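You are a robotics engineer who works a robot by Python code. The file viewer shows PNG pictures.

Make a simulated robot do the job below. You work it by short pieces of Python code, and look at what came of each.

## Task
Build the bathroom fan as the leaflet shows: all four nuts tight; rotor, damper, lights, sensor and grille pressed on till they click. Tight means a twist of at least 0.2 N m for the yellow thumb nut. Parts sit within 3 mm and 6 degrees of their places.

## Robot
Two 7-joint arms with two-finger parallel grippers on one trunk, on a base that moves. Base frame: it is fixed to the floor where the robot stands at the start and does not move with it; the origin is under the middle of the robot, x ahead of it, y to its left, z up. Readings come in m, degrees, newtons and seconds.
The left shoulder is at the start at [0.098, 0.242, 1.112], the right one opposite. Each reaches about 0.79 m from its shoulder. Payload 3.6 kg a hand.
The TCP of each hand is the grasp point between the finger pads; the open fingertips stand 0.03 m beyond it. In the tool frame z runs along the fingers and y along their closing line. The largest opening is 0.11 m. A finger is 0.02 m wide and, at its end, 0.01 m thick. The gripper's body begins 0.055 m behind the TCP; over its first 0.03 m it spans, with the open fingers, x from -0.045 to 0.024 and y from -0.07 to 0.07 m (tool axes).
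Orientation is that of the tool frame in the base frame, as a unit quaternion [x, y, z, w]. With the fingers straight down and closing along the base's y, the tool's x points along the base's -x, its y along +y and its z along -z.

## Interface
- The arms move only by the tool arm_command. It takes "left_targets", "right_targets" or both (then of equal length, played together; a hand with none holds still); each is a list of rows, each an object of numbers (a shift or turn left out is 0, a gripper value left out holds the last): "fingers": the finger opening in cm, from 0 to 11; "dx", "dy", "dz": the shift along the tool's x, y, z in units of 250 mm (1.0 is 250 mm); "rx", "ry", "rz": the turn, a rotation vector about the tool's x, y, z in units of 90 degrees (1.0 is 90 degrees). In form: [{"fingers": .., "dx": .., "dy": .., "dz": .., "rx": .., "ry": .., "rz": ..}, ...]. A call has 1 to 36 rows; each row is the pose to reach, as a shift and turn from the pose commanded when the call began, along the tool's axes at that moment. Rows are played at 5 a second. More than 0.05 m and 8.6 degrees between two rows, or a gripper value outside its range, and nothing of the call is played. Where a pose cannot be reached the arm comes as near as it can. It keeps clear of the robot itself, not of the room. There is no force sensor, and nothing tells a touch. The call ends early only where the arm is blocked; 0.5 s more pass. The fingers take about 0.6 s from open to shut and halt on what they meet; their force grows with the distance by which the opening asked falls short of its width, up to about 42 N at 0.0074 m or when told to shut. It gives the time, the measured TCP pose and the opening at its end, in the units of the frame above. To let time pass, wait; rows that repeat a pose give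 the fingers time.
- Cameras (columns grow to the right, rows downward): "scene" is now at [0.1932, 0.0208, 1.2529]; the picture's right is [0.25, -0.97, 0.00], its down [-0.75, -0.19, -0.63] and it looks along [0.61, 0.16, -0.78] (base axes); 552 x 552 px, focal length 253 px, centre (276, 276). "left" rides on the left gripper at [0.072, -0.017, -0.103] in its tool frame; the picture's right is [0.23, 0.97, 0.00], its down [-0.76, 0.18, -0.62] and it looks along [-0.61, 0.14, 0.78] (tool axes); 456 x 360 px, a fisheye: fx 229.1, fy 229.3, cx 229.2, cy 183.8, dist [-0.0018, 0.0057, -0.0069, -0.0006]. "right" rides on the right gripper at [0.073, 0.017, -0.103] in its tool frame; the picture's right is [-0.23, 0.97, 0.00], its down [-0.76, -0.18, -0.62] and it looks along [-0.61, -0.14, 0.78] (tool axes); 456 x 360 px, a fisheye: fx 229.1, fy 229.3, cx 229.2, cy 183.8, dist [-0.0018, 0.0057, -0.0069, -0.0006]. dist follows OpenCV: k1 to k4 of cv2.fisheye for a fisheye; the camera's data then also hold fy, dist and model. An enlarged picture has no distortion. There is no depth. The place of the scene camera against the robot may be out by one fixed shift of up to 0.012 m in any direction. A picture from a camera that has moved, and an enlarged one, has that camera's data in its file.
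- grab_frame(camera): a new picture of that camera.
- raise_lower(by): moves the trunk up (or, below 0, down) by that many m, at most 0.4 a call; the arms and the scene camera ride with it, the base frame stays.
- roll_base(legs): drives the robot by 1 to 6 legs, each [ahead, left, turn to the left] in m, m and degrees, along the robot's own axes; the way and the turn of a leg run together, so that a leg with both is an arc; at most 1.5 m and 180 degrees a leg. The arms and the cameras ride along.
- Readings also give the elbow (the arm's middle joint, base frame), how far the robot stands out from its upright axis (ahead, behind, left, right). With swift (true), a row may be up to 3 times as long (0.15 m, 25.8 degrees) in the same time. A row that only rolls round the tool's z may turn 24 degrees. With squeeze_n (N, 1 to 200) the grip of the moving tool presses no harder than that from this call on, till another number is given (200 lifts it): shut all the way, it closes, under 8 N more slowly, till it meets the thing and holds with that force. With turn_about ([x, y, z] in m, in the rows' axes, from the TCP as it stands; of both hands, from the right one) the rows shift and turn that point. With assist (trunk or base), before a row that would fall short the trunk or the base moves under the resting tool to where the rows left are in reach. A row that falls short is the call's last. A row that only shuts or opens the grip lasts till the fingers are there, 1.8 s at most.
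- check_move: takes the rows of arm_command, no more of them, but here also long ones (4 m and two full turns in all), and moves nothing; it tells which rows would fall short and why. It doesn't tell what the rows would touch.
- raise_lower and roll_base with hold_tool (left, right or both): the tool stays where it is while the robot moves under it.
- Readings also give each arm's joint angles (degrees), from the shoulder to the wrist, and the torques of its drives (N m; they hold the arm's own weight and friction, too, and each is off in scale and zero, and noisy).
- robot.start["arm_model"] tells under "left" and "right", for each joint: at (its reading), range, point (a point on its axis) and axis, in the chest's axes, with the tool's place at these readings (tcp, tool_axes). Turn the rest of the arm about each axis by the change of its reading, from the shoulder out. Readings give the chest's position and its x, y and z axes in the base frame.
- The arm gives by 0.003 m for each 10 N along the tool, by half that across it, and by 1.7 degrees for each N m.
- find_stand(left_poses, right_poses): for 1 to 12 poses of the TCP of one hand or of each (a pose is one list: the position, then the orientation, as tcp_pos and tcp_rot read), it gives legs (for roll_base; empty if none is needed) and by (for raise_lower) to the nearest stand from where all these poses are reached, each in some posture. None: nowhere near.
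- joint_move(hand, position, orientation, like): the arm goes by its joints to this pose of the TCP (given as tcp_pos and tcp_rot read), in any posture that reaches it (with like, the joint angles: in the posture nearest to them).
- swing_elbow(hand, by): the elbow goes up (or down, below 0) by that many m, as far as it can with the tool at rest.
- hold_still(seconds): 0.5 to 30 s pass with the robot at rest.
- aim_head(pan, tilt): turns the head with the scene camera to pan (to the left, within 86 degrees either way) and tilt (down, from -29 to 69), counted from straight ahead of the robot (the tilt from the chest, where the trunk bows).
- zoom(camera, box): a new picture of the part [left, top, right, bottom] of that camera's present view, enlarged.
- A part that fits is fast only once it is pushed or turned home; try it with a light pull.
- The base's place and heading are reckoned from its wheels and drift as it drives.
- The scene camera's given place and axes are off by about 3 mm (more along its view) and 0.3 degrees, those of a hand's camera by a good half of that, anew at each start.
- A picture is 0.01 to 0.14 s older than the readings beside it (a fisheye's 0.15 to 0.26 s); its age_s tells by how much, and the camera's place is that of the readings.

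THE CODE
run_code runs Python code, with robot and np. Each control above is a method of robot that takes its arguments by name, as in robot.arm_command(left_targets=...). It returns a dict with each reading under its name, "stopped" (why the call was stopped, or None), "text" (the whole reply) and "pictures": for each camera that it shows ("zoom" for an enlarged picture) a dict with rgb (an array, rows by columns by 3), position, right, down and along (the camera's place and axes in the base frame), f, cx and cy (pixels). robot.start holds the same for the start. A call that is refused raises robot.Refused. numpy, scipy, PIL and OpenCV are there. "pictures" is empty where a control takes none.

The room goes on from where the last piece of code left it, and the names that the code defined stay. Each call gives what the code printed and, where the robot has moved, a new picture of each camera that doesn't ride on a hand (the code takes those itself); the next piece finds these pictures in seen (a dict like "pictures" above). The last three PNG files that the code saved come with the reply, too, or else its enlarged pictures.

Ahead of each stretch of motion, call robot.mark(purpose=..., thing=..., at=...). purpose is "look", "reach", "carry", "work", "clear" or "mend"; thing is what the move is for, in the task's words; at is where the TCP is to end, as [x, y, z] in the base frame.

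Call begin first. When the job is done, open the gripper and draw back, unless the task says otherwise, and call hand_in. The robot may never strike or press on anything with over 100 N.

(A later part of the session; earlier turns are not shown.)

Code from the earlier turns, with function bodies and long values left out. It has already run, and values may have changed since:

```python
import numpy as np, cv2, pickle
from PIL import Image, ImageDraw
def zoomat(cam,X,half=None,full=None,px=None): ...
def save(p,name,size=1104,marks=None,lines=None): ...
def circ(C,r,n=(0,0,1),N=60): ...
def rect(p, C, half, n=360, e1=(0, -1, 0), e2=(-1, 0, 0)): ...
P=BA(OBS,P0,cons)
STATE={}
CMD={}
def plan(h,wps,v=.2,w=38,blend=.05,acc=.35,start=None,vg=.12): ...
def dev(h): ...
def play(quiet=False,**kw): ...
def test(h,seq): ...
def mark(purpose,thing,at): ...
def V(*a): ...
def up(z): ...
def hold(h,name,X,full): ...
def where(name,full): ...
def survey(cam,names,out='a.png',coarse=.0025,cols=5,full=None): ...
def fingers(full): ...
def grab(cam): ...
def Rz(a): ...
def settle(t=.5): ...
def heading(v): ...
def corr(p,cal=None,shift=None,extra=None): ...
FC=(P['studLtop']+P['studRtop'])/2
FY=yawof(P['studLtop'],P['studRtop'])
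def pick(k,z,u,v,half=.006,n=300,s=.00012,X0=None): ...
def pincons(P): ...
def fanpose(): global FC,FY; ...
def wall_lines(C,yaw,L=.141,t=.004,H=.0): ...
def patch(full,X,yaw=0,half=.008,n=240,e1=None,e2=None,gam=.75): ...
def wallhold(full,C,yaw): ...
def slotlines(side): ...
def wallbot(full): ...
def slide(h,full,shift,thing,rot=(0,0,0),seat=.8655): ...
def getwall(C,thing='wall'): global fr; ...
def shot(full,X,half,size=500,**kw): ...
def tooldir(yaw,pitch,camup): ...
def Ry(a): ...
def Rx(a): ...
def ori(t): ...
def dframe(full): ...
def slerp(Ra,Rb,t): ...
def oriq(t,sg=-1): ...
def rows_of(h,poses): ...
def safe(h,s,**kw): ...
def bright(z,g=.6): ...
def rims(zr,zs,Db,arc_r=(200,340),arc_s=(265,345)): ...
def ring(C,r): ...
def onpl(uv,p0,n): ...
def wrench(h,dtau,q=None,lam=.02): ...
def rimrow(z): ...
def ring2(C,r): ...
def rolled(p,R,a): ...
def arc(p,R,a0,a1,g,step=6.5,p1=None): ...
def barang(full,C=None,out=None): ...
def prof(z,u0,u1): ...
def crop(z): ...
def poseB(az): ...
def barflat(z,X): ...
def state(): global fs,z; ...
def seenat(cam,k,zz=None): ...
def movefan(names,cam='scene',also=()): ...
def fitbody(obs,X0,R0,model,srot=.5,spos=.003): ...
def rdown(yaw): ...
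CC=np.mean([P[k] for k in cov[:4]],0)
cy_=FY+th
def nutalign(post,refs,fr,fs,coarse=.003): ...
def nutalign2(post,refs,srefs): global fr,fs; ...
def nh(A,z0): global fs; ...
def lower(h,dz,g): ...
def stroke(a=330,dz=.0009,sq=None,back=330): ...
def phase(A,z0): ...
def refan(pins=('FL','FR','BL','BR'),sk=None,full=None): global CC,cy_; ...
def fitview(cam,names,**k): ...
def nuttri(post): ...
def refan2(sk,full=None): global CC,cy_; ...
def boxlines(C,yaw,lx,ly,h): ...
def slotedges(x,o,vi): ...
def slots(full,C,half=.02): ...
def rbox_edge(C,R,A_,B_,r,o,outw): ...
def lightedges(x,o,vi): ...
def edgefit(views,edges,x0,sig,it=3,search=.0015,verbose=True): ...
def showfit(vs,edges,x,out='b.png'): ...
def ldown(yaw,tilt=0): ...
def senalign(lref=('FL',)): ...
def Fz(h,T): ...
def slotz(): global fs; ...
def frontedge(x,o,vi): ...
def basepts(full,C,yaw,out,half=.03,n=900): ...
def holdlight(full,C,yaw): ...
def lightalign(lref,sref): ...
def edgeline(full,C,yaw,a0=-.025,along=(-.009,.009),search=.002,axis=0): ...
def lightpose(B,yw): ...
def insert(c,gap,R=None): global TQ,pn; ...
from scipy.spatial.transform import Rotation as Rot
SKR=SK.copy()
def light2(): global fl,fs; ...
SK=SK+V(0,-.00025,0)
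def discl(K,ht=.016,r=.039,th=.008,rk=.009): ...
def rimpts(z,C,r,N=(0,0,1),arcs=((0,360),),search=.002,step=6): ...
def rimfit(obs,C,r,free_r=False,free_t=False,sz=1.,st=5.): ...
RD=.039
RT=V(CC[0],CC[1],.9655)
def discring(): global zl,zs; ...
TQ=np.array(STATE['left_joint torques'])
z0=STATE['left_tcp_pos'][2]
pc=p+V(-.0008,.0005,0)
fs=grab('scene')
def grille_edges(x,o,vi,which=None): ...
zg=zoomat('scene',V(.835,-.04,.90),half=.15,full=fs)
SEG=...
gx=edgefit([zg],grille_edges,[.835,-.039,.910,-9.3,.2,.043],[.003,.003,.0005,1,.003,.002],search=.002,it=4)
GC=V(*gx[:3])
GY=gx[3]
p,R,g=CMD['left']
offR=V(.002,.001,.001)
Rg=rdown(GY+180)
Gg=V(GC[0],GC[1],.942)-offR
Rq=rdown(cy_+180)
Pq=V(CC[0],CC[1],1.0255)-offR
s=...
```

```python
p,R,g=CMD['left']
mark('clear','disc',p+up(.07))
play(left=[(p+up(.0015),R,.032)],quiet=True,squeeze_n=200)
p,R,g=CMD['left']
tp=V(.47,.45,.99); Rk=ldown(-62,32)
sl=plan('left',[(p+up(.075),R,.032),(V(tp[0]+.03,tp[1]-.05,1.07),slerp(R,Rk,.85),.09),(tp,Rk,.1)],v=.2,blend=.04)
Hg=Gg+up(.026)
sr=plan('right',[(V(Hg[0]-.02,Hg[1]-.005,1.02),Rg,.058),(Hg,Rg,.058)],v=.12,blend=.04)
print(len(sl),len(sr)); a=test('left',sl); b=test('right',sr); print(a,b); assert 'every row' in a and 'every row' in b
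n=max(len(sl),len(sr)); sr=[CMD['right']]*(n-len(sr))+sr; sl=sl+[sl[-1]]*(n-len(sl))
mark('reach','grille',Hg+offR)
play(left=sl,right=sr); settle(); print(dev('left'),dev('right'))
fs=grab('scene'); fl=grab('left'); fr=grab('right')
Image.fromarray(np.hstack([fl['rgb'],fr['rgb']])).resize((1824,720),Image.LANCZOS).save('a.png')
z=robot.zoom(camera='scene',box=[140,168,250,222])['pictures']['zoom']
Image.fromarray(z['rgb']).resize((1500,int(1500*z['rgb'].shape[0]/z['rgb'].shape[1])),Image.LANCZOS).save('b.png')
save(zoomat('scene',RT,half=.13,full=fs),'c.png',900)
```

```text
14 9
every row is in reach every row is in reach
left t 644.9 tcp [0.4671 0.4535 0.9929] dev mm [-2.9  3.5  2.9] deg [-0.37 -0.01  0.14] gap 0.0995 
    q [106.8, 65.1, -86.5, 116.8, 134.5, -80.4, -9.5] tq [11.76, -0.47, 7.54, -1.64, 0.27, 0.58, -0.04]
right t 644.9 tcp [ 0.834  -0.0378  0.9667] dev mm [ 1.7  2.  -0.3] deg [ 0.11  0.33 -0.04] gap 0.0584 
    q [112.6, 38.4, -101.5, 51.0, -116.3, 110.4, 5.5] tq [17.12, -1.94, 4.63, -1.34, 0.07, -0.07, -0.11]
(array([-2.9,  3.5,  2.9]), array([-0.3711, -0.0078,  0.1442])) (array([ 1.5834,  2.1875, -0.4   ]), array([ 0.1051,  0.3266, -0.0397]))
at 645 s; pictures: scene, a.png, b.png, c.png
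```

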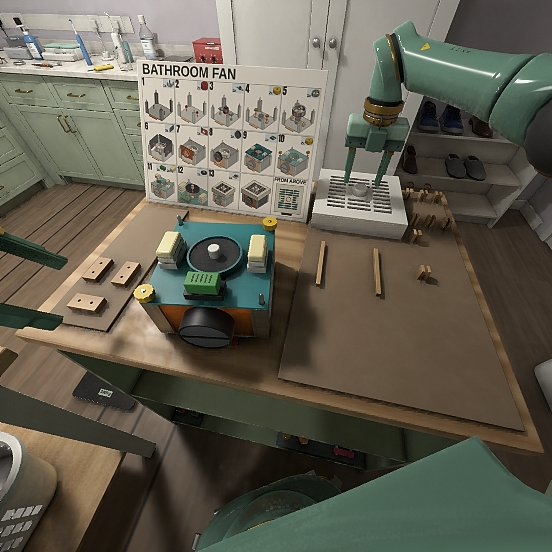

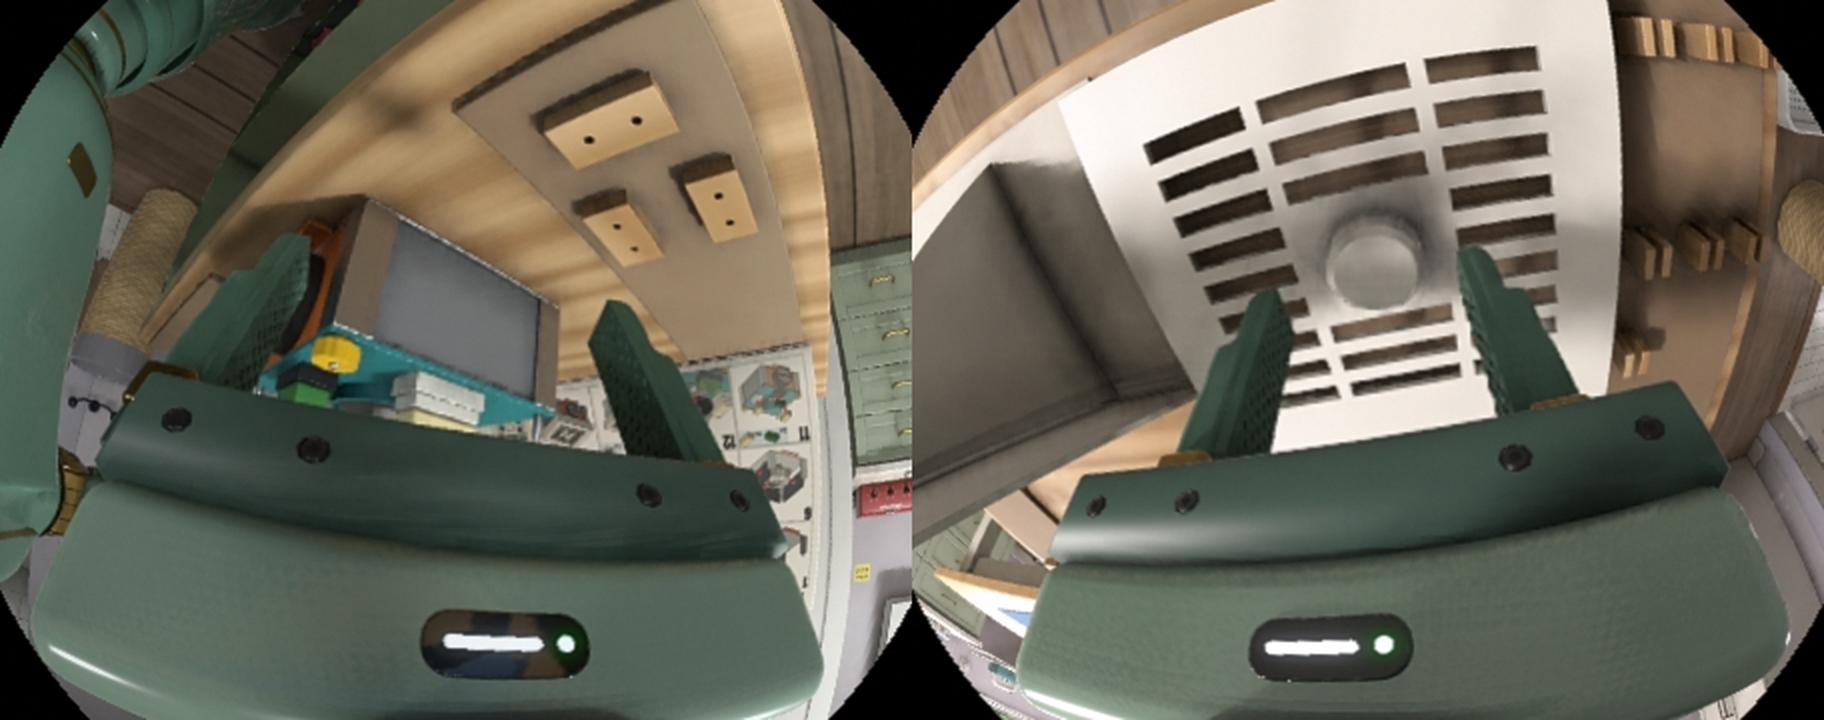

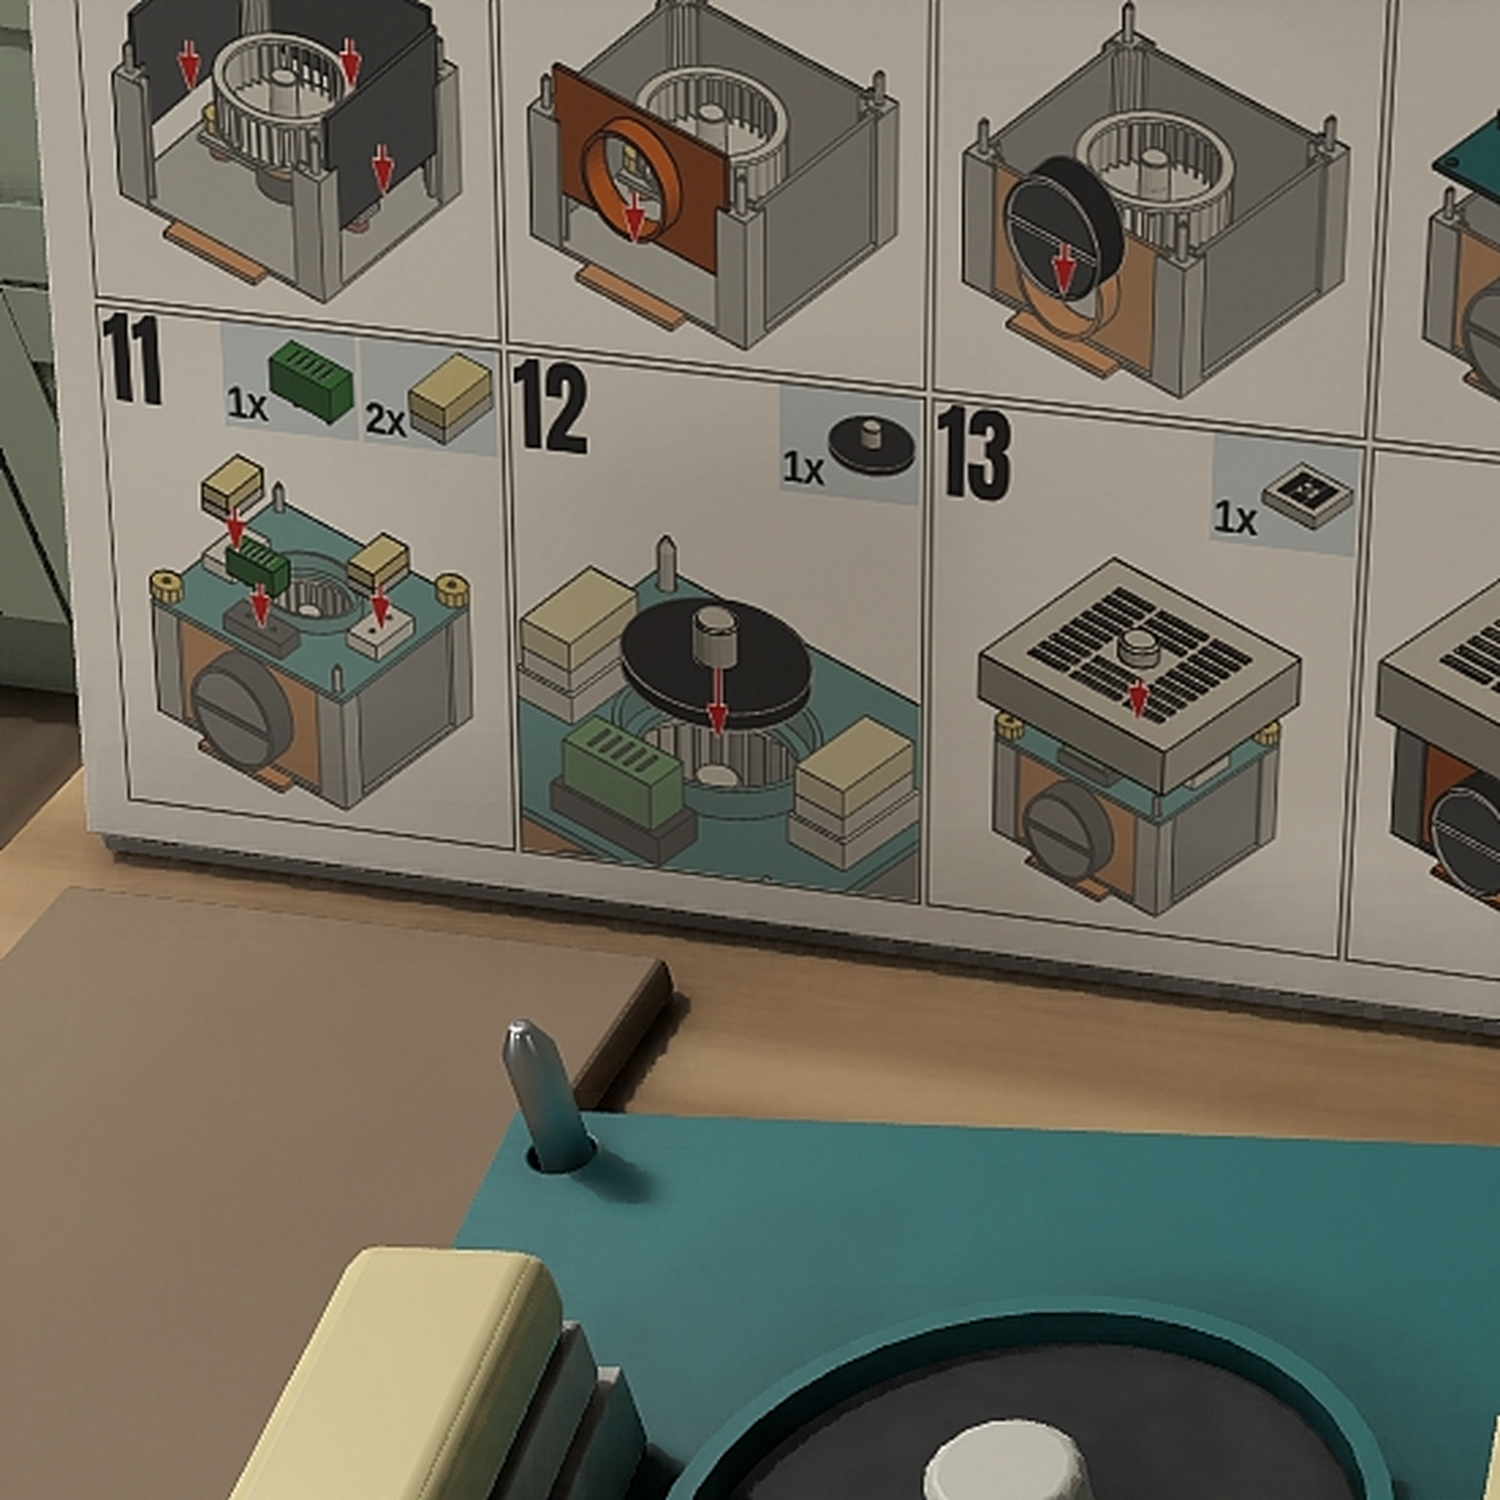

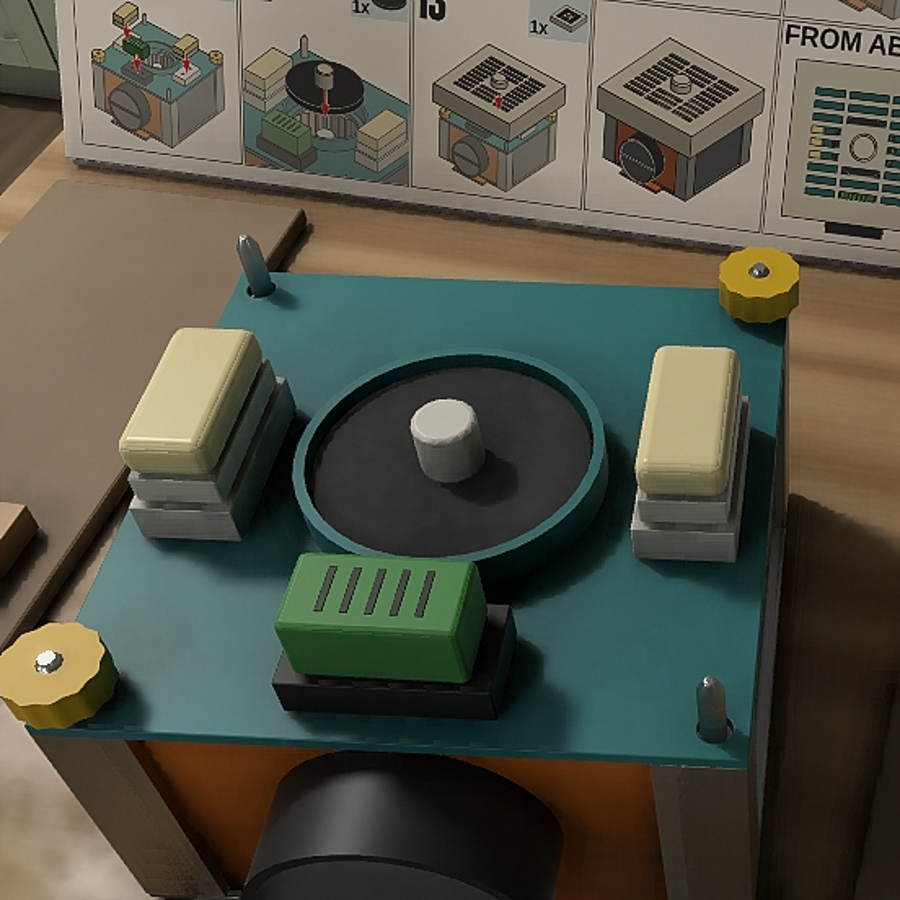

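```python
def upright(z,n=900): return Image.fromarray(z['rgb']).resize((n,int(n*z['rgb'].shape[0]/z['rgb'].shape[1])),Image.LANCZOS)
a=upright(zoomat('left',V(.545,.31,.965),half=.05,full=fl),800).rotate(180)
b=upright(zoomat('left',V(.493,.27,.968),half=.05,full=fl),800).rotate(180)
W=Image.new('RGB',(1600,800)); W.paste(a,(0,0)); W.paste(b,(800,0)); W.save('a.png')
ims=[upright(zoomat('scene',X,half=.035,full=fs),600) for X in (SK+V(-.01,0,.005),V(CC[0]-.07,CC[1],.972),SKR+V(-.01,0,.005))]
W=Image.new('RGB',(1800,600)); [W.paste(im,(600*i,0)) for i,im in enumerate(ims)]; W.save('b.png')
zs=zoomat('scene',RT,half=.06,full=fs); D0=V(CC[0],CC[1],.9615)
save(zs,'c.png',900,lines=[circ(D0,RD),circ(RT,.04),circ(D0,.009),circ(D0+up(.015),.009)])
for S_ in (SK,SKR): print(np.round(edgeline(fs,S_,cy_,a0=-.025,search=.0012),2))
```

```text
[1.09 0.06 0.51]
[-0.96  0.43  0.13]
at 645 s; pictures: a.png, b.png, c.png
```

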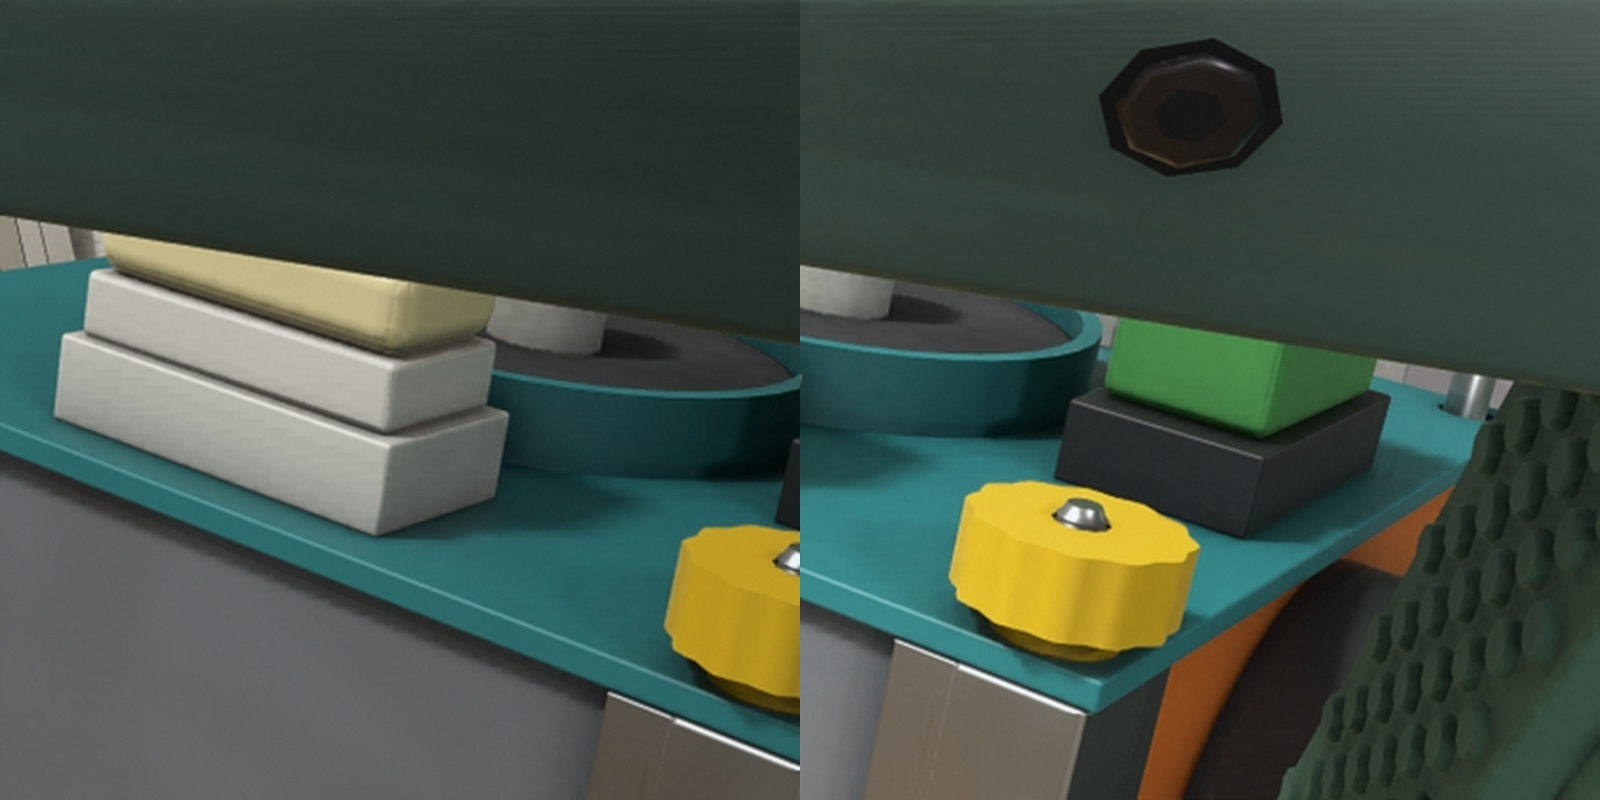

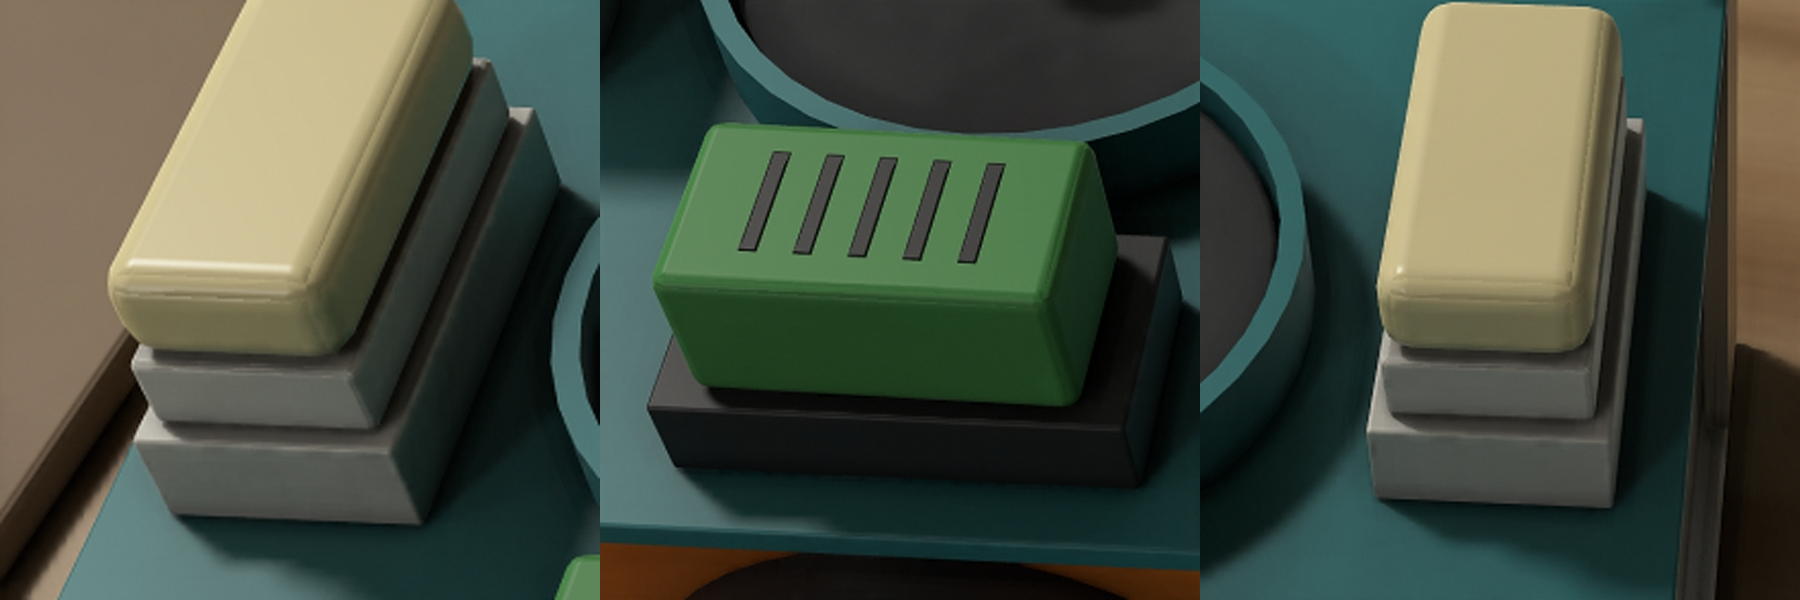

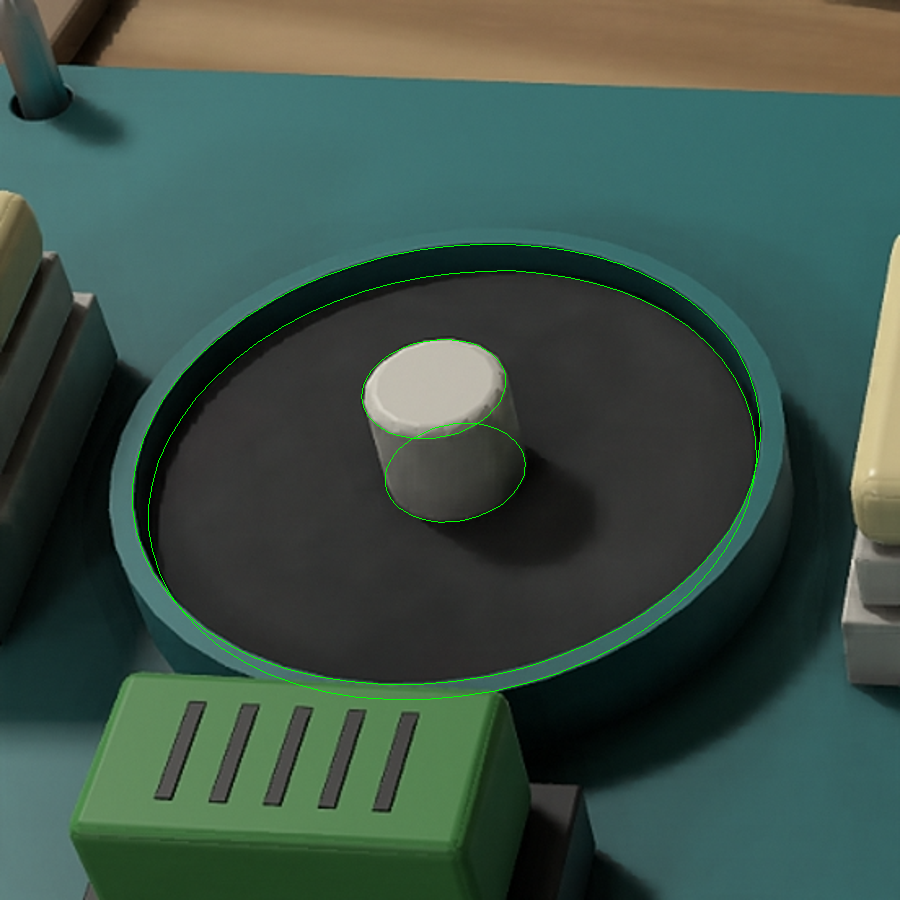

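```python
zr=zoomat('right',GC,half=.035,full=fr)
ob=rimpts(zr,GC+up(.014),.018,arcs=((110,250),),search=.003)
save(zr,'a.png',800,lines=[circ(GC,.018),circ(GC+up(.015),.018)])
print(fingers(fr))
i,l=survey('scene',['FL','FR','BL','BR'],out='b.png',full=fs)
print({k:np.round(P[k],4) for k in ('FL','FR','BL','BR')},FC,FY)
print(Rz(-FY)@(P['FR']-V(FC[0],FC[1],0)),Rz(-FY)@(P['BL']-V(FC[0],FC[1],0)))
# grille slots seen by the right camera
a=rect(zoomat('right',GC,half=.16,full=fr),GC,.11,1100,Rz(GY)@V(0,-1,0),Rz(GY)@V(-1,0,0)).copy()
for t in (-.101,0,.101):
    a[::4,int(550+t*5000)]=(0,255,0); a[int(550+t*5000),::4]=(0,255,0)
Image.fromarray(a).save('c.png')
```

```text
[[array([ 0.839 , -0.0671,  0.9372]), array([ 0.8193, -0.0639,  0.9371]), array([ 0.8177, -0.0737,  0.9371]), array([ 0.8374, -0.077 ,  0.9372]), array([ 0.839 , -0.0671,  0.9372])], [array([ 0.8484, -0.0094,  0.9372]), array([ 0.8287, -0.0062,  0.9372]), array([0.8303, 0.0036, 0.9372]), array([0.85  , 0.0004, 0.9372]), array([ 0.8484, -0.0094,  0.9372])]]
s FL r2.00 q0.03 [ 0.09 -0.06]
s FR r1.10 q0.08 [0.23 0.38]
s BL r1.08 q0.06 [-0.06  0.29]
s BR r2.00 q0.02 [0.2  0.03]
{'FL': array([0.4808, 0.3271, 0.9698]), 'FR': array([0.479 , 0.1651, 0.9737]), 'BL': array([0.6428, 0.3254, 0.9737]), 'BR': array([0.641 , 0.1633, 0.9698])} [0.5609 0.2452 0.894 ] -0.6292230261630907
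[-0.081  -0.081   0.9737] [0.081  0.081  0.9737]
at 645 s; pictures: a.png, b.png, c.png
```

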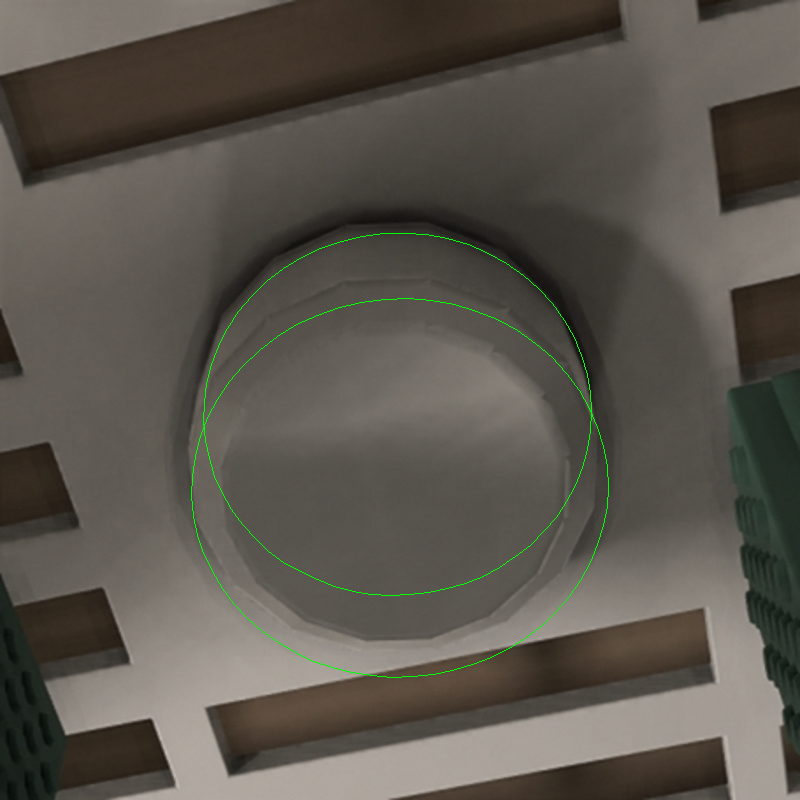

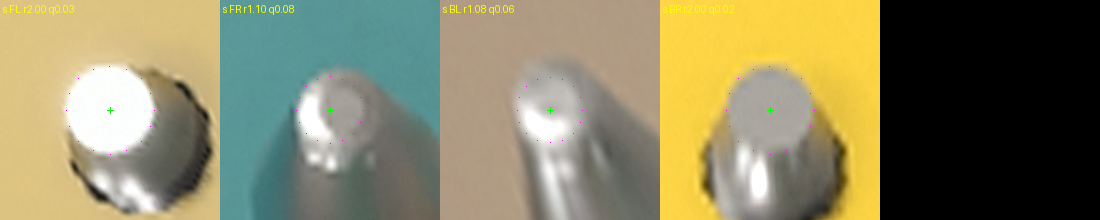

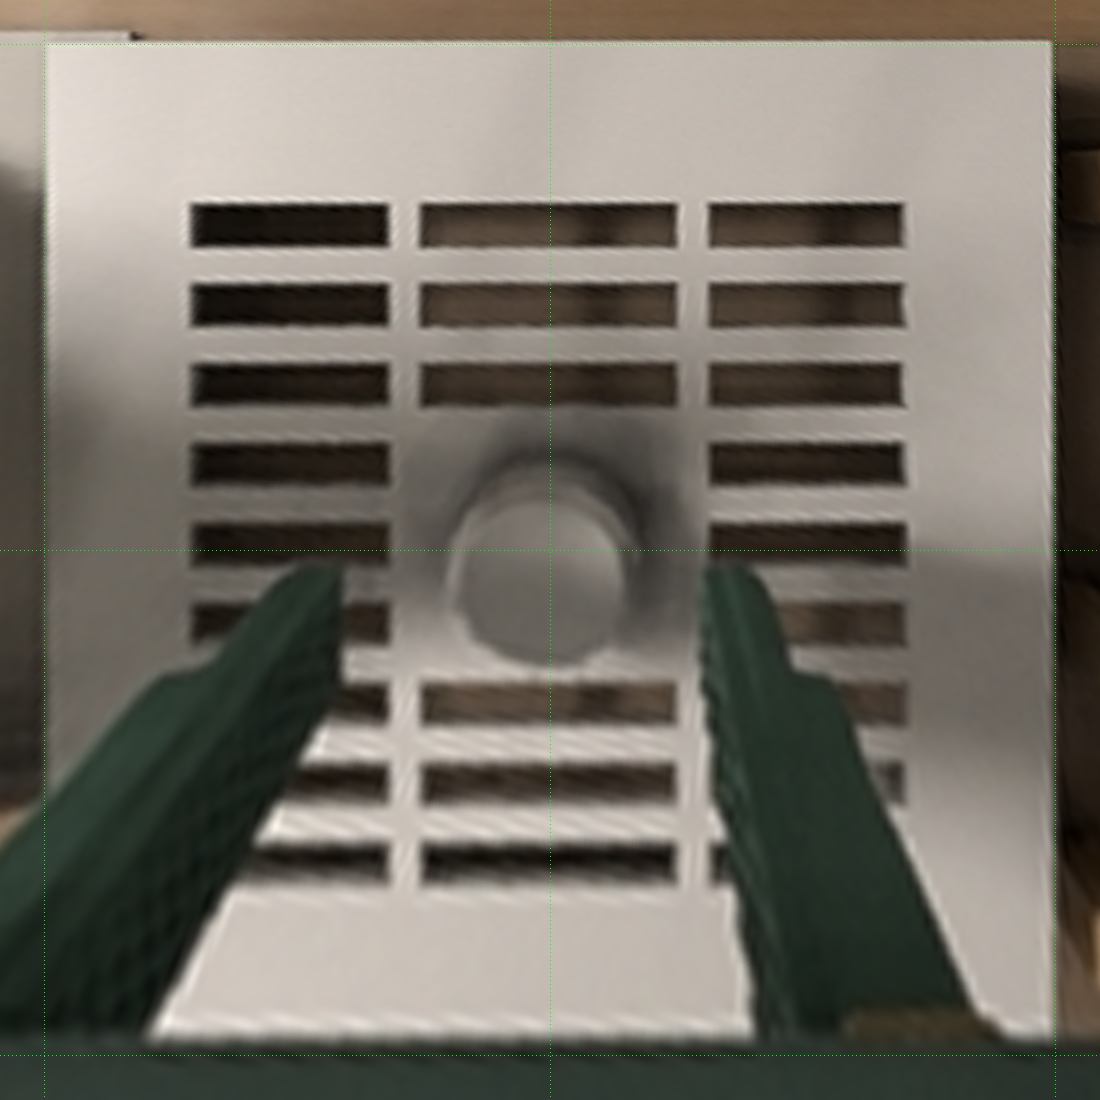

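```python
pr,Rr,gr_=CMD['right']
KG=GC+Rz(GY)@V(.0009,.00035,0)
F=fingers(fr); tipc=(np.mean(F[0][:2],0)+np.mean(F[1][:2],0))/2
pg=pr+(V(KG[0],KG[1],.9118)-tipc)+V(0,0,-.0008); print(tipc,pg-pr)
mark('reach','grille',V(KG[0],KG[1],.942))
s=plan('right',[(pg,Rr,.046)],v=.08); safe('right',s); settle()
fr=grab('right'); F=fingers(fr); tipc=(np.mean(F[0][:2],0)+np.mean(F[1][:2],0))/2; print(tipc,Rz(-GY)@(tipc-KG)*1000)
a=rect(zoomat('right',GC,half=.16,full=fr),KG,.11,1100,Rz(GY)@V(0,-1,0),Rz(GY)@V(-1,0,0)).copy()
for t in (-.101,0,.101):
    a[::4,int(550+t*5000)]=(0,255,0); a[int(550+t*5000),::4]=(0,255,0)
Image.fromarray(a).save('c.png')
```

```text
[ 0.8339 -0.0367  0.9372] [ 0.0014 -0.0019 -0.0262]
right t 646.4 tcp [ 0.8348 -0.0383  0.9421] dev mm [1.1 3.4 1.3] deg [ 0.    0.45 -0.04] gap 0.0462 
    q [109.7, 39.0, -100.6, 51.6, -116.0, 107.3, 7.1] tq [17.08, -0.97, 4.66, -1.03, 0.03, -0.16, 0.03]
[ 0.8353 -0.0385  0.9124] [0.0101 0.0748 2.4243]
at 647 s; pictures: scene, c.png
```

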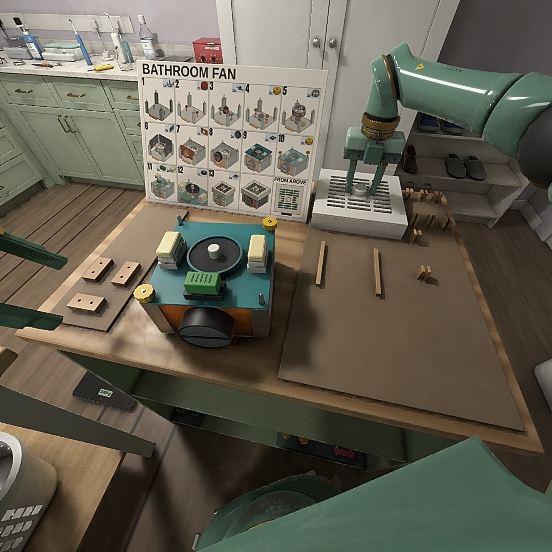

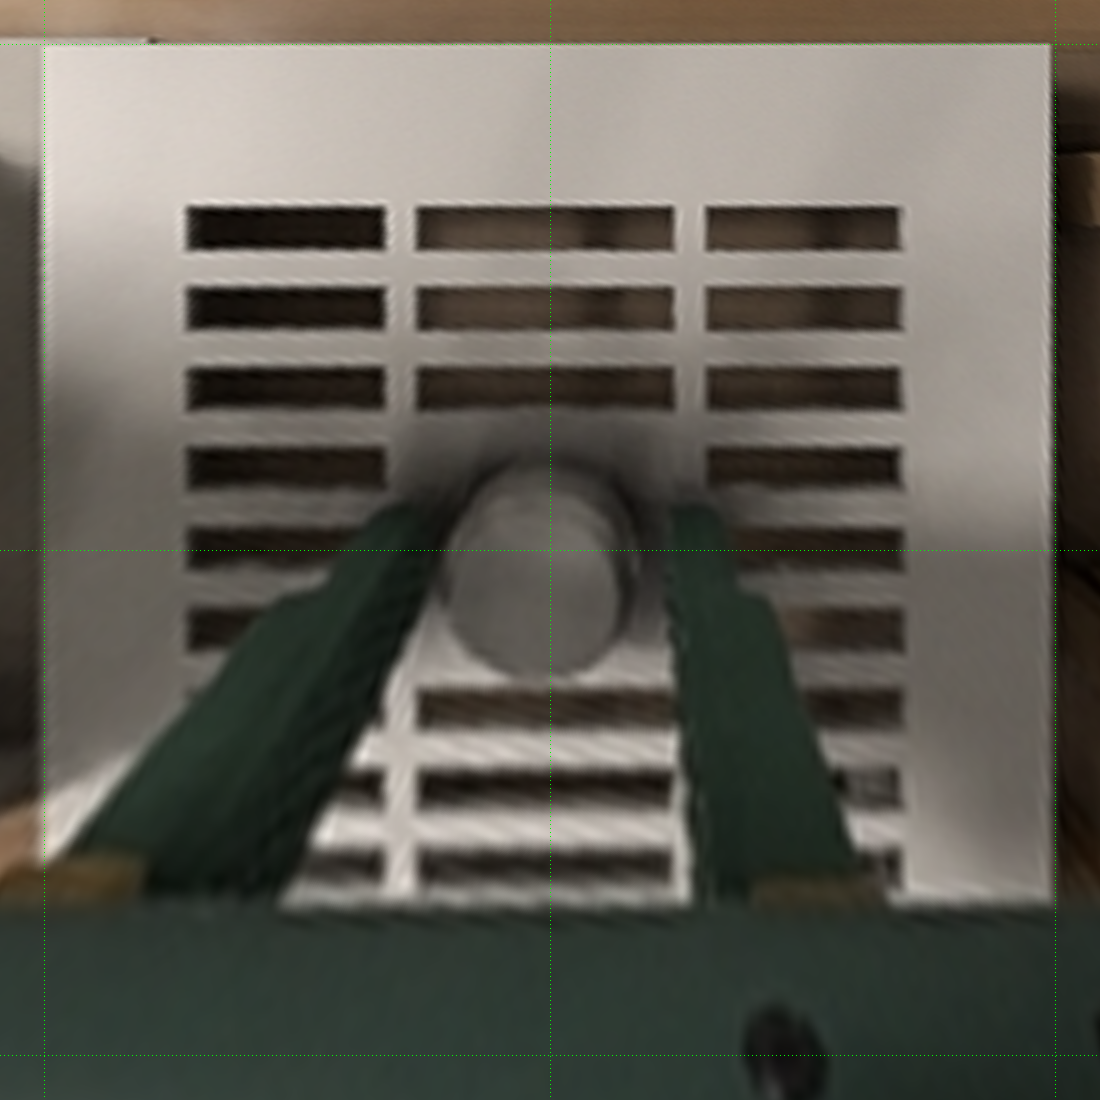

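```python
pr,Rr,gr_=CMD['right']
play(right=[(pr+V(.0001,.0006,-.0004),Rr,0.)],squeeze_n=200); settle(); print(dev('right'),STATE['right_finger_gap'])
fr=grab('right'); fs=grab('scene')
def gframe(x):
    return V(x[0],x[1],x[2]), Rot.from_rotvec([x[4],x[5],0]).as_matrix()@Rz(x[3])
def slot_edges(x,o,vi):
    C,R=gframe(x); E=[]
    def add(a,b): E.append((C+R@V(a[0],a[1],0),C+R@V(b[0],b[1],0),0))
    for k in (4,3,2):
        xx=k*.016+.0045
        for y0,y1 in ((-.068,-.035),(-.022,.022),(.035,.068)): add((xx,y0),(xx,y1))
    for k in (1,0):
        xx=k*.016+.0045
        for y0,y1 in ((-.068,-.05),(.05,.068)): add((xx,y0),(xx,y1))
    for k in (-2,-3): add((k*.016+.0045,-.018),(k*.016+.0045,.018))
    for k in (4,3,2,1):
        for yy in (-.032,.032): add((k*.016-.003,yy),(k*.016+.003,yy))
    add((.101,-.09),(.101,0)); add((.101,0),(.101,.07))
    add((-.05,-.101),(.02,-.101)); add((.02,-.101),(.09,-.101)); add((-.02,.101),(.07,.101))
    return E
def grille_in_hand(x0,sig=(.002,.002,.002,1,.02,.02)):
    C,R=gframe(x0); z=zoomat('right',C+R@V(.035,0,0),half=.13,full=fr)
    x=edgefit([z],slot_edges,x0,sig,search=.002,it=4); return x,z
xg,z=grille_in_hand([KG[0],KG[1]+.0008,.910,GY,0,0]); print(np.degrees(xg[4:]))
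save(z,'a.png',1000,lines=[[e[0],e[1]] for e in slot_edges(xg,None,0)])
zg=zoomat('scene',V(.835,-.04,.90),half=.15,full=fs)
SEG=[{'n0':[(-.09,0),(0,.09)],'n1':[(-.09,0),(0,.09)],'f0':[(.05,.09),(-.09,-.05)],'l0':[(-.09,0),(0,.09)],'r0':[(-.09,0),(0,.09)]}]
gx2=edgefit([zg],grille_edges,gx,[.003,.003,.0002,1,.0002,.0005],search=.002,it=4)
```

```text
right t 647.8 tcp [ 0.8344 -0.0376  0.9422] dev mm [0.6 3.5 1.8] deg [ 0.11  0.44 -0.04] gap 0.035 
    q [109.7, 39.0, -100.6, 51.6, -116.0, 107.3, 7.1] tq [17.03, -2.61, 3.7, -0.63, 0.19, 0.36, -0.08]
(array([0.3758, 3.6164, 1.7774]), array([0.1231, 0.555 , 0.0746])) 0.035
fit [834.67 -38.17 910.22  -9.07  -0.76   0.73] res [0.09 0.05 0.05 0.05 0.09 0.07 0.08 0.12 0.08 0.1  0.09 0.09 0.15 0.13 0.22 0.08 0.12 0.07 0.09 0.26 0.11 0.08 0.04 0.03 0.08 0.06 0.05 0.25]
[-0.0437  0.0418]
fit [833.76 -38.9  910.01  -9.17 201.99  41.57] res [0.05 0.02 0.05 0.05 0.   0.03 0.04 0.02 0.01 0.01]
at 648 s; pictures: scene, a.png
```

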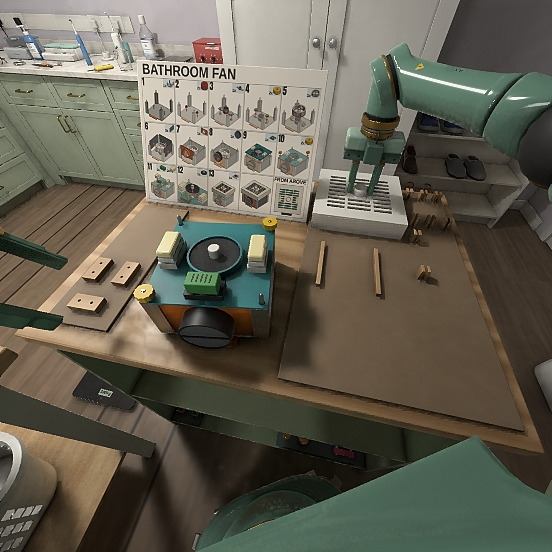

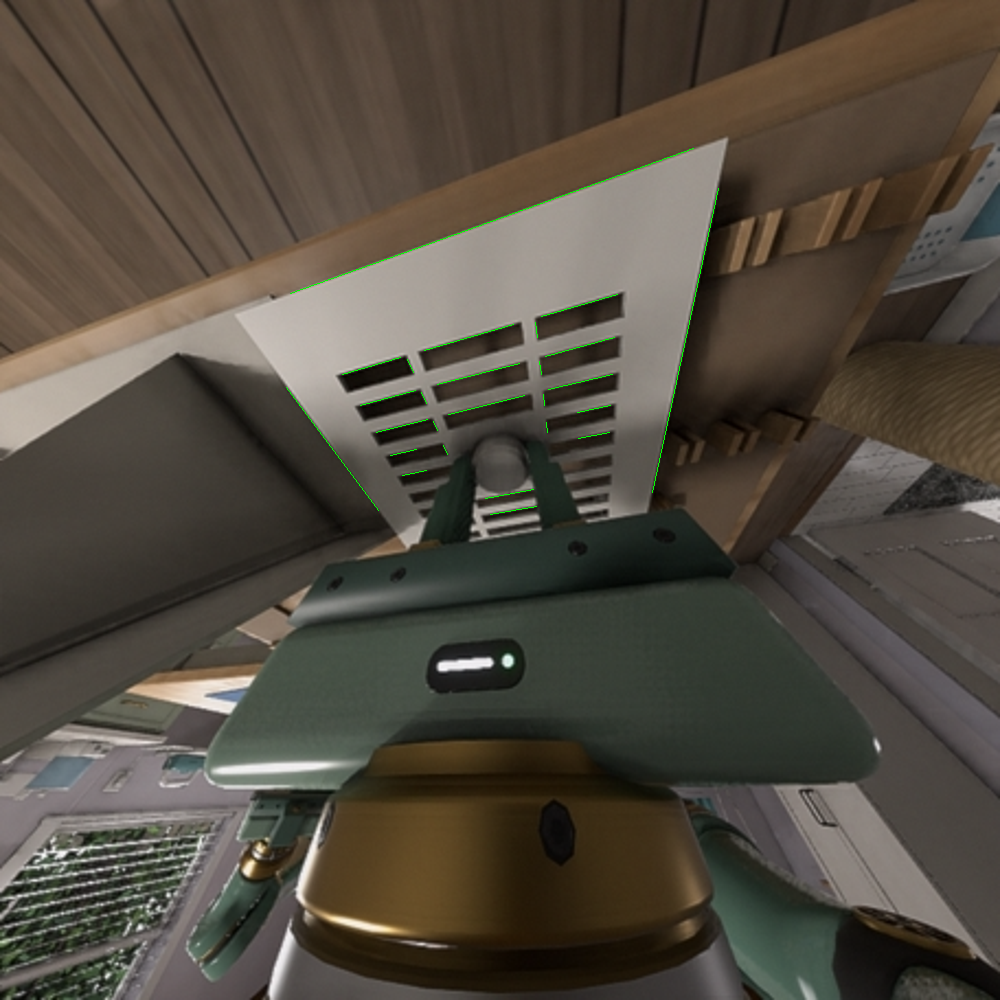

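```python
def reg_grille(x):
    C,R=gframe(x); hold('right','gc',C,fr); hold('right','gx',C+R[:,0]*.1,fr); hold('right','gn',C+R[:,2]*.1,fr)
def grille_now():
    C=where('gc',fr); ex=(where('gx',fr)-C)/.1; n=(where('gn',fr)-C)/.1
    return np.array([*C,np.degrees(np.arctan2(ex[1],ex[0])),-n[1],n[0]])
reg_grille(xg)
c=corr(fs)
def onz(u,v,z):
    d=np.array(c['along'])+np.array(c['right'])*(u-c['cx'])/c['f']+np.array(c['down'])*(v-c['cy'])/c['f']; o=np.array(c['position']); return o+d*(z-o[2])/d[2]
for nm,(u,v,z) in {'leaf TR':(328.5,70.5,1.125),'leaf BR':(306,221.5,.865),'peg1':(412,216,.90),'peg2':(408,190,.90),'peg3':(413,231,.90)}.items():
    X=onz(u,v,z); print(nm,np.round(X,3),np.round(Rz(-GY)@(X-GC),3))
pr,Rr,gr_=CMD['right']; pm=np.array(STATE['right_tcp_pos']); x=grille_now()
dy=FY-x[3]; Rq=Rz(dy)@Rr; rel=Rz(dy)@(V(*x[:3])-pm)
GT=V(FC[0],FC[1],.9945+.0415)          # skirt bottom at 0.9945: above the sensor
Hq=GT-rel-V(.002,.001,.0005)
s=plan('right',[(pr+V(-.001,-.003,.045),Rr,0.),(pr+V(-.04,-.014,.095),Rr,0.),(V(.66,-.02,Hq[2]+.015),slerp(Rr,Rq,.5),0.),(V(Hq[0],Hq[1]-.0,Hq[2]+.015),Rq,0.),(Hq-up(.012),Rq,0.)],v=.16,blend=.04)
print(len(s),test('right',s)); print(np.round([q[0] for q in s],3))
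```

```text
leaf TR [0.921 0.062 1.125] [0.069 0.113 0.215]
leaf BR [0.777 0.086 0.865] [-0.077  0.114 -0.045]
peg1 [ 0.764 -0.148  0.9  ] [-0.052 -0.119 -0.01 ]
peg2 [ 0.871 -0.17   0.9  ] [ 0.058 -0.123 -0.01 ]
peg3 [ 0.711 -0.134  0.9  ] [-0.106 -0.114 -0.01 ]
20 every row is in reach
[[ 0.834 -0.042  0.947]
 [ 0.832 -0.043  0.967]
 [ 0.823 -0.047  0.996]
 [ 0.805 -0.051  1.02 ]
 [ 0.78  -0.051  1.039]
 [ 0.752 -0.044  1.05 ]
 [ 0.724 -0.037  1.06 ]
 [ 0.696 -0.029  1.07 ]
 [ 0.669 -0.016  1.078]
 [ 0.65   0.007  1.082]
 [ 0.639  0.036  1.082]
 [ 0.627  0.065  1.082]
 [ 0.616  0.094  1.082]
 [ 0.605  0.122  1.082]
 [ 0.594  0.151  1.082]
 [ 0.583  0.18   1.082]
 [ 0.572  0.209  1.082]
 [ 0.561  0.237  1.08 ]
 [ 0.558  0.245  1.062]
 [ 0.558  0.245  1.055]]
at 648 s; pictures: scene
```

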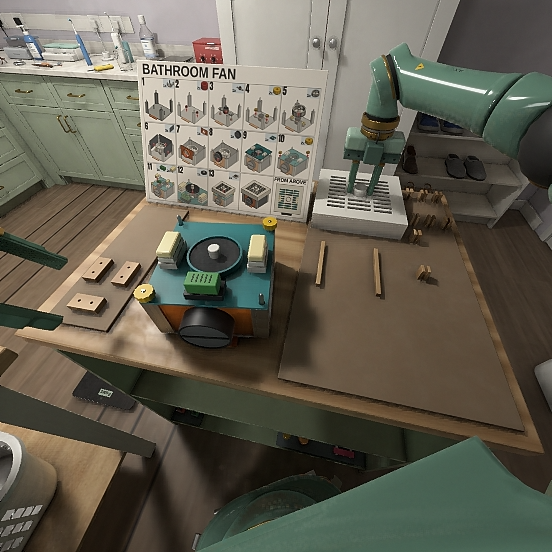

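```python
TQ0=np.array(STATE['right_joint torques'])
mark('carry','grille',GT-rel-up(.0145))
s=plan('right',[(pr+V(-.001,-.002,.045),Rr,0.),(pr+V(-.04,-.012,.095),Rr,0.),(V(.66,-.02,Hq[2]+.015),slerp(Rr,Rq,.5),0.),(V(Hq[0],Hq[1],Hq[2]+.017),Rq,0.),(Hq-up(.0135),Rq,0.)],v=.15,blend=.04)
safe('right',s); settle(); print(dev('right'),STATE['right_finger_gap'])
fs=grab('scene'); fl=grab('left'); fr=grab('right')
x0=grille_now(); print(np.round(x0,4))
xg,z=grille_in_hand(x0); print(np.degrees(xg[4:]))
save(z,'a.png',1000,lines=[[e[0],e[1]] for e in slot_edges(xg,None,0)])
upright(zoomat('left',V(.54,.32,.96),half=.12,full=fl),1000).rotate(180).save('b.png')
save(zoomat('scene',V(.54,.245,.99),half=.16,full=fs),'c.png',1000,lines=boxlines(V(*xg[:3]),xg[3],.202,.202,.0415))
```

```text
right t 652.9 tcp [0.5573 0.249  1.0551] dev mm [-1.   4.2  1.1] deg [-0.07  0.56  0.01] gap 0.035 
    q [120.0, 14.4, -87.1, 90.1, -113.9, 119.8, 57.2] tq [16.05, 1.01, 7.07, -1.75, 0.05, -0.1, -0.1]
(array([-0.9392,  4.1817,  1.3176]), array([-0.0653,  0.5597,  0.0084])) 0.035
[ 0.5581  0.2483  1.0234 -0.6977 -0.0032  0.    ]
fit [ 558.17  248.23 1023.41   -0.75   -1.61    0.44] res [0.12 0.15 0.13 0.03 0.09 0.14 0.07 0.11 0.14 0.09 0.13 0.15 0.25 0.13 0.14 0.17 0.19 0.09 0.23 0.26 0.17 0.12 0.1  0.05 0.04 0.03 0.14 0.21]
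[-0.0925  0.0253]
at 653 s; pictures: scene, a.png, b.png, c.png
```

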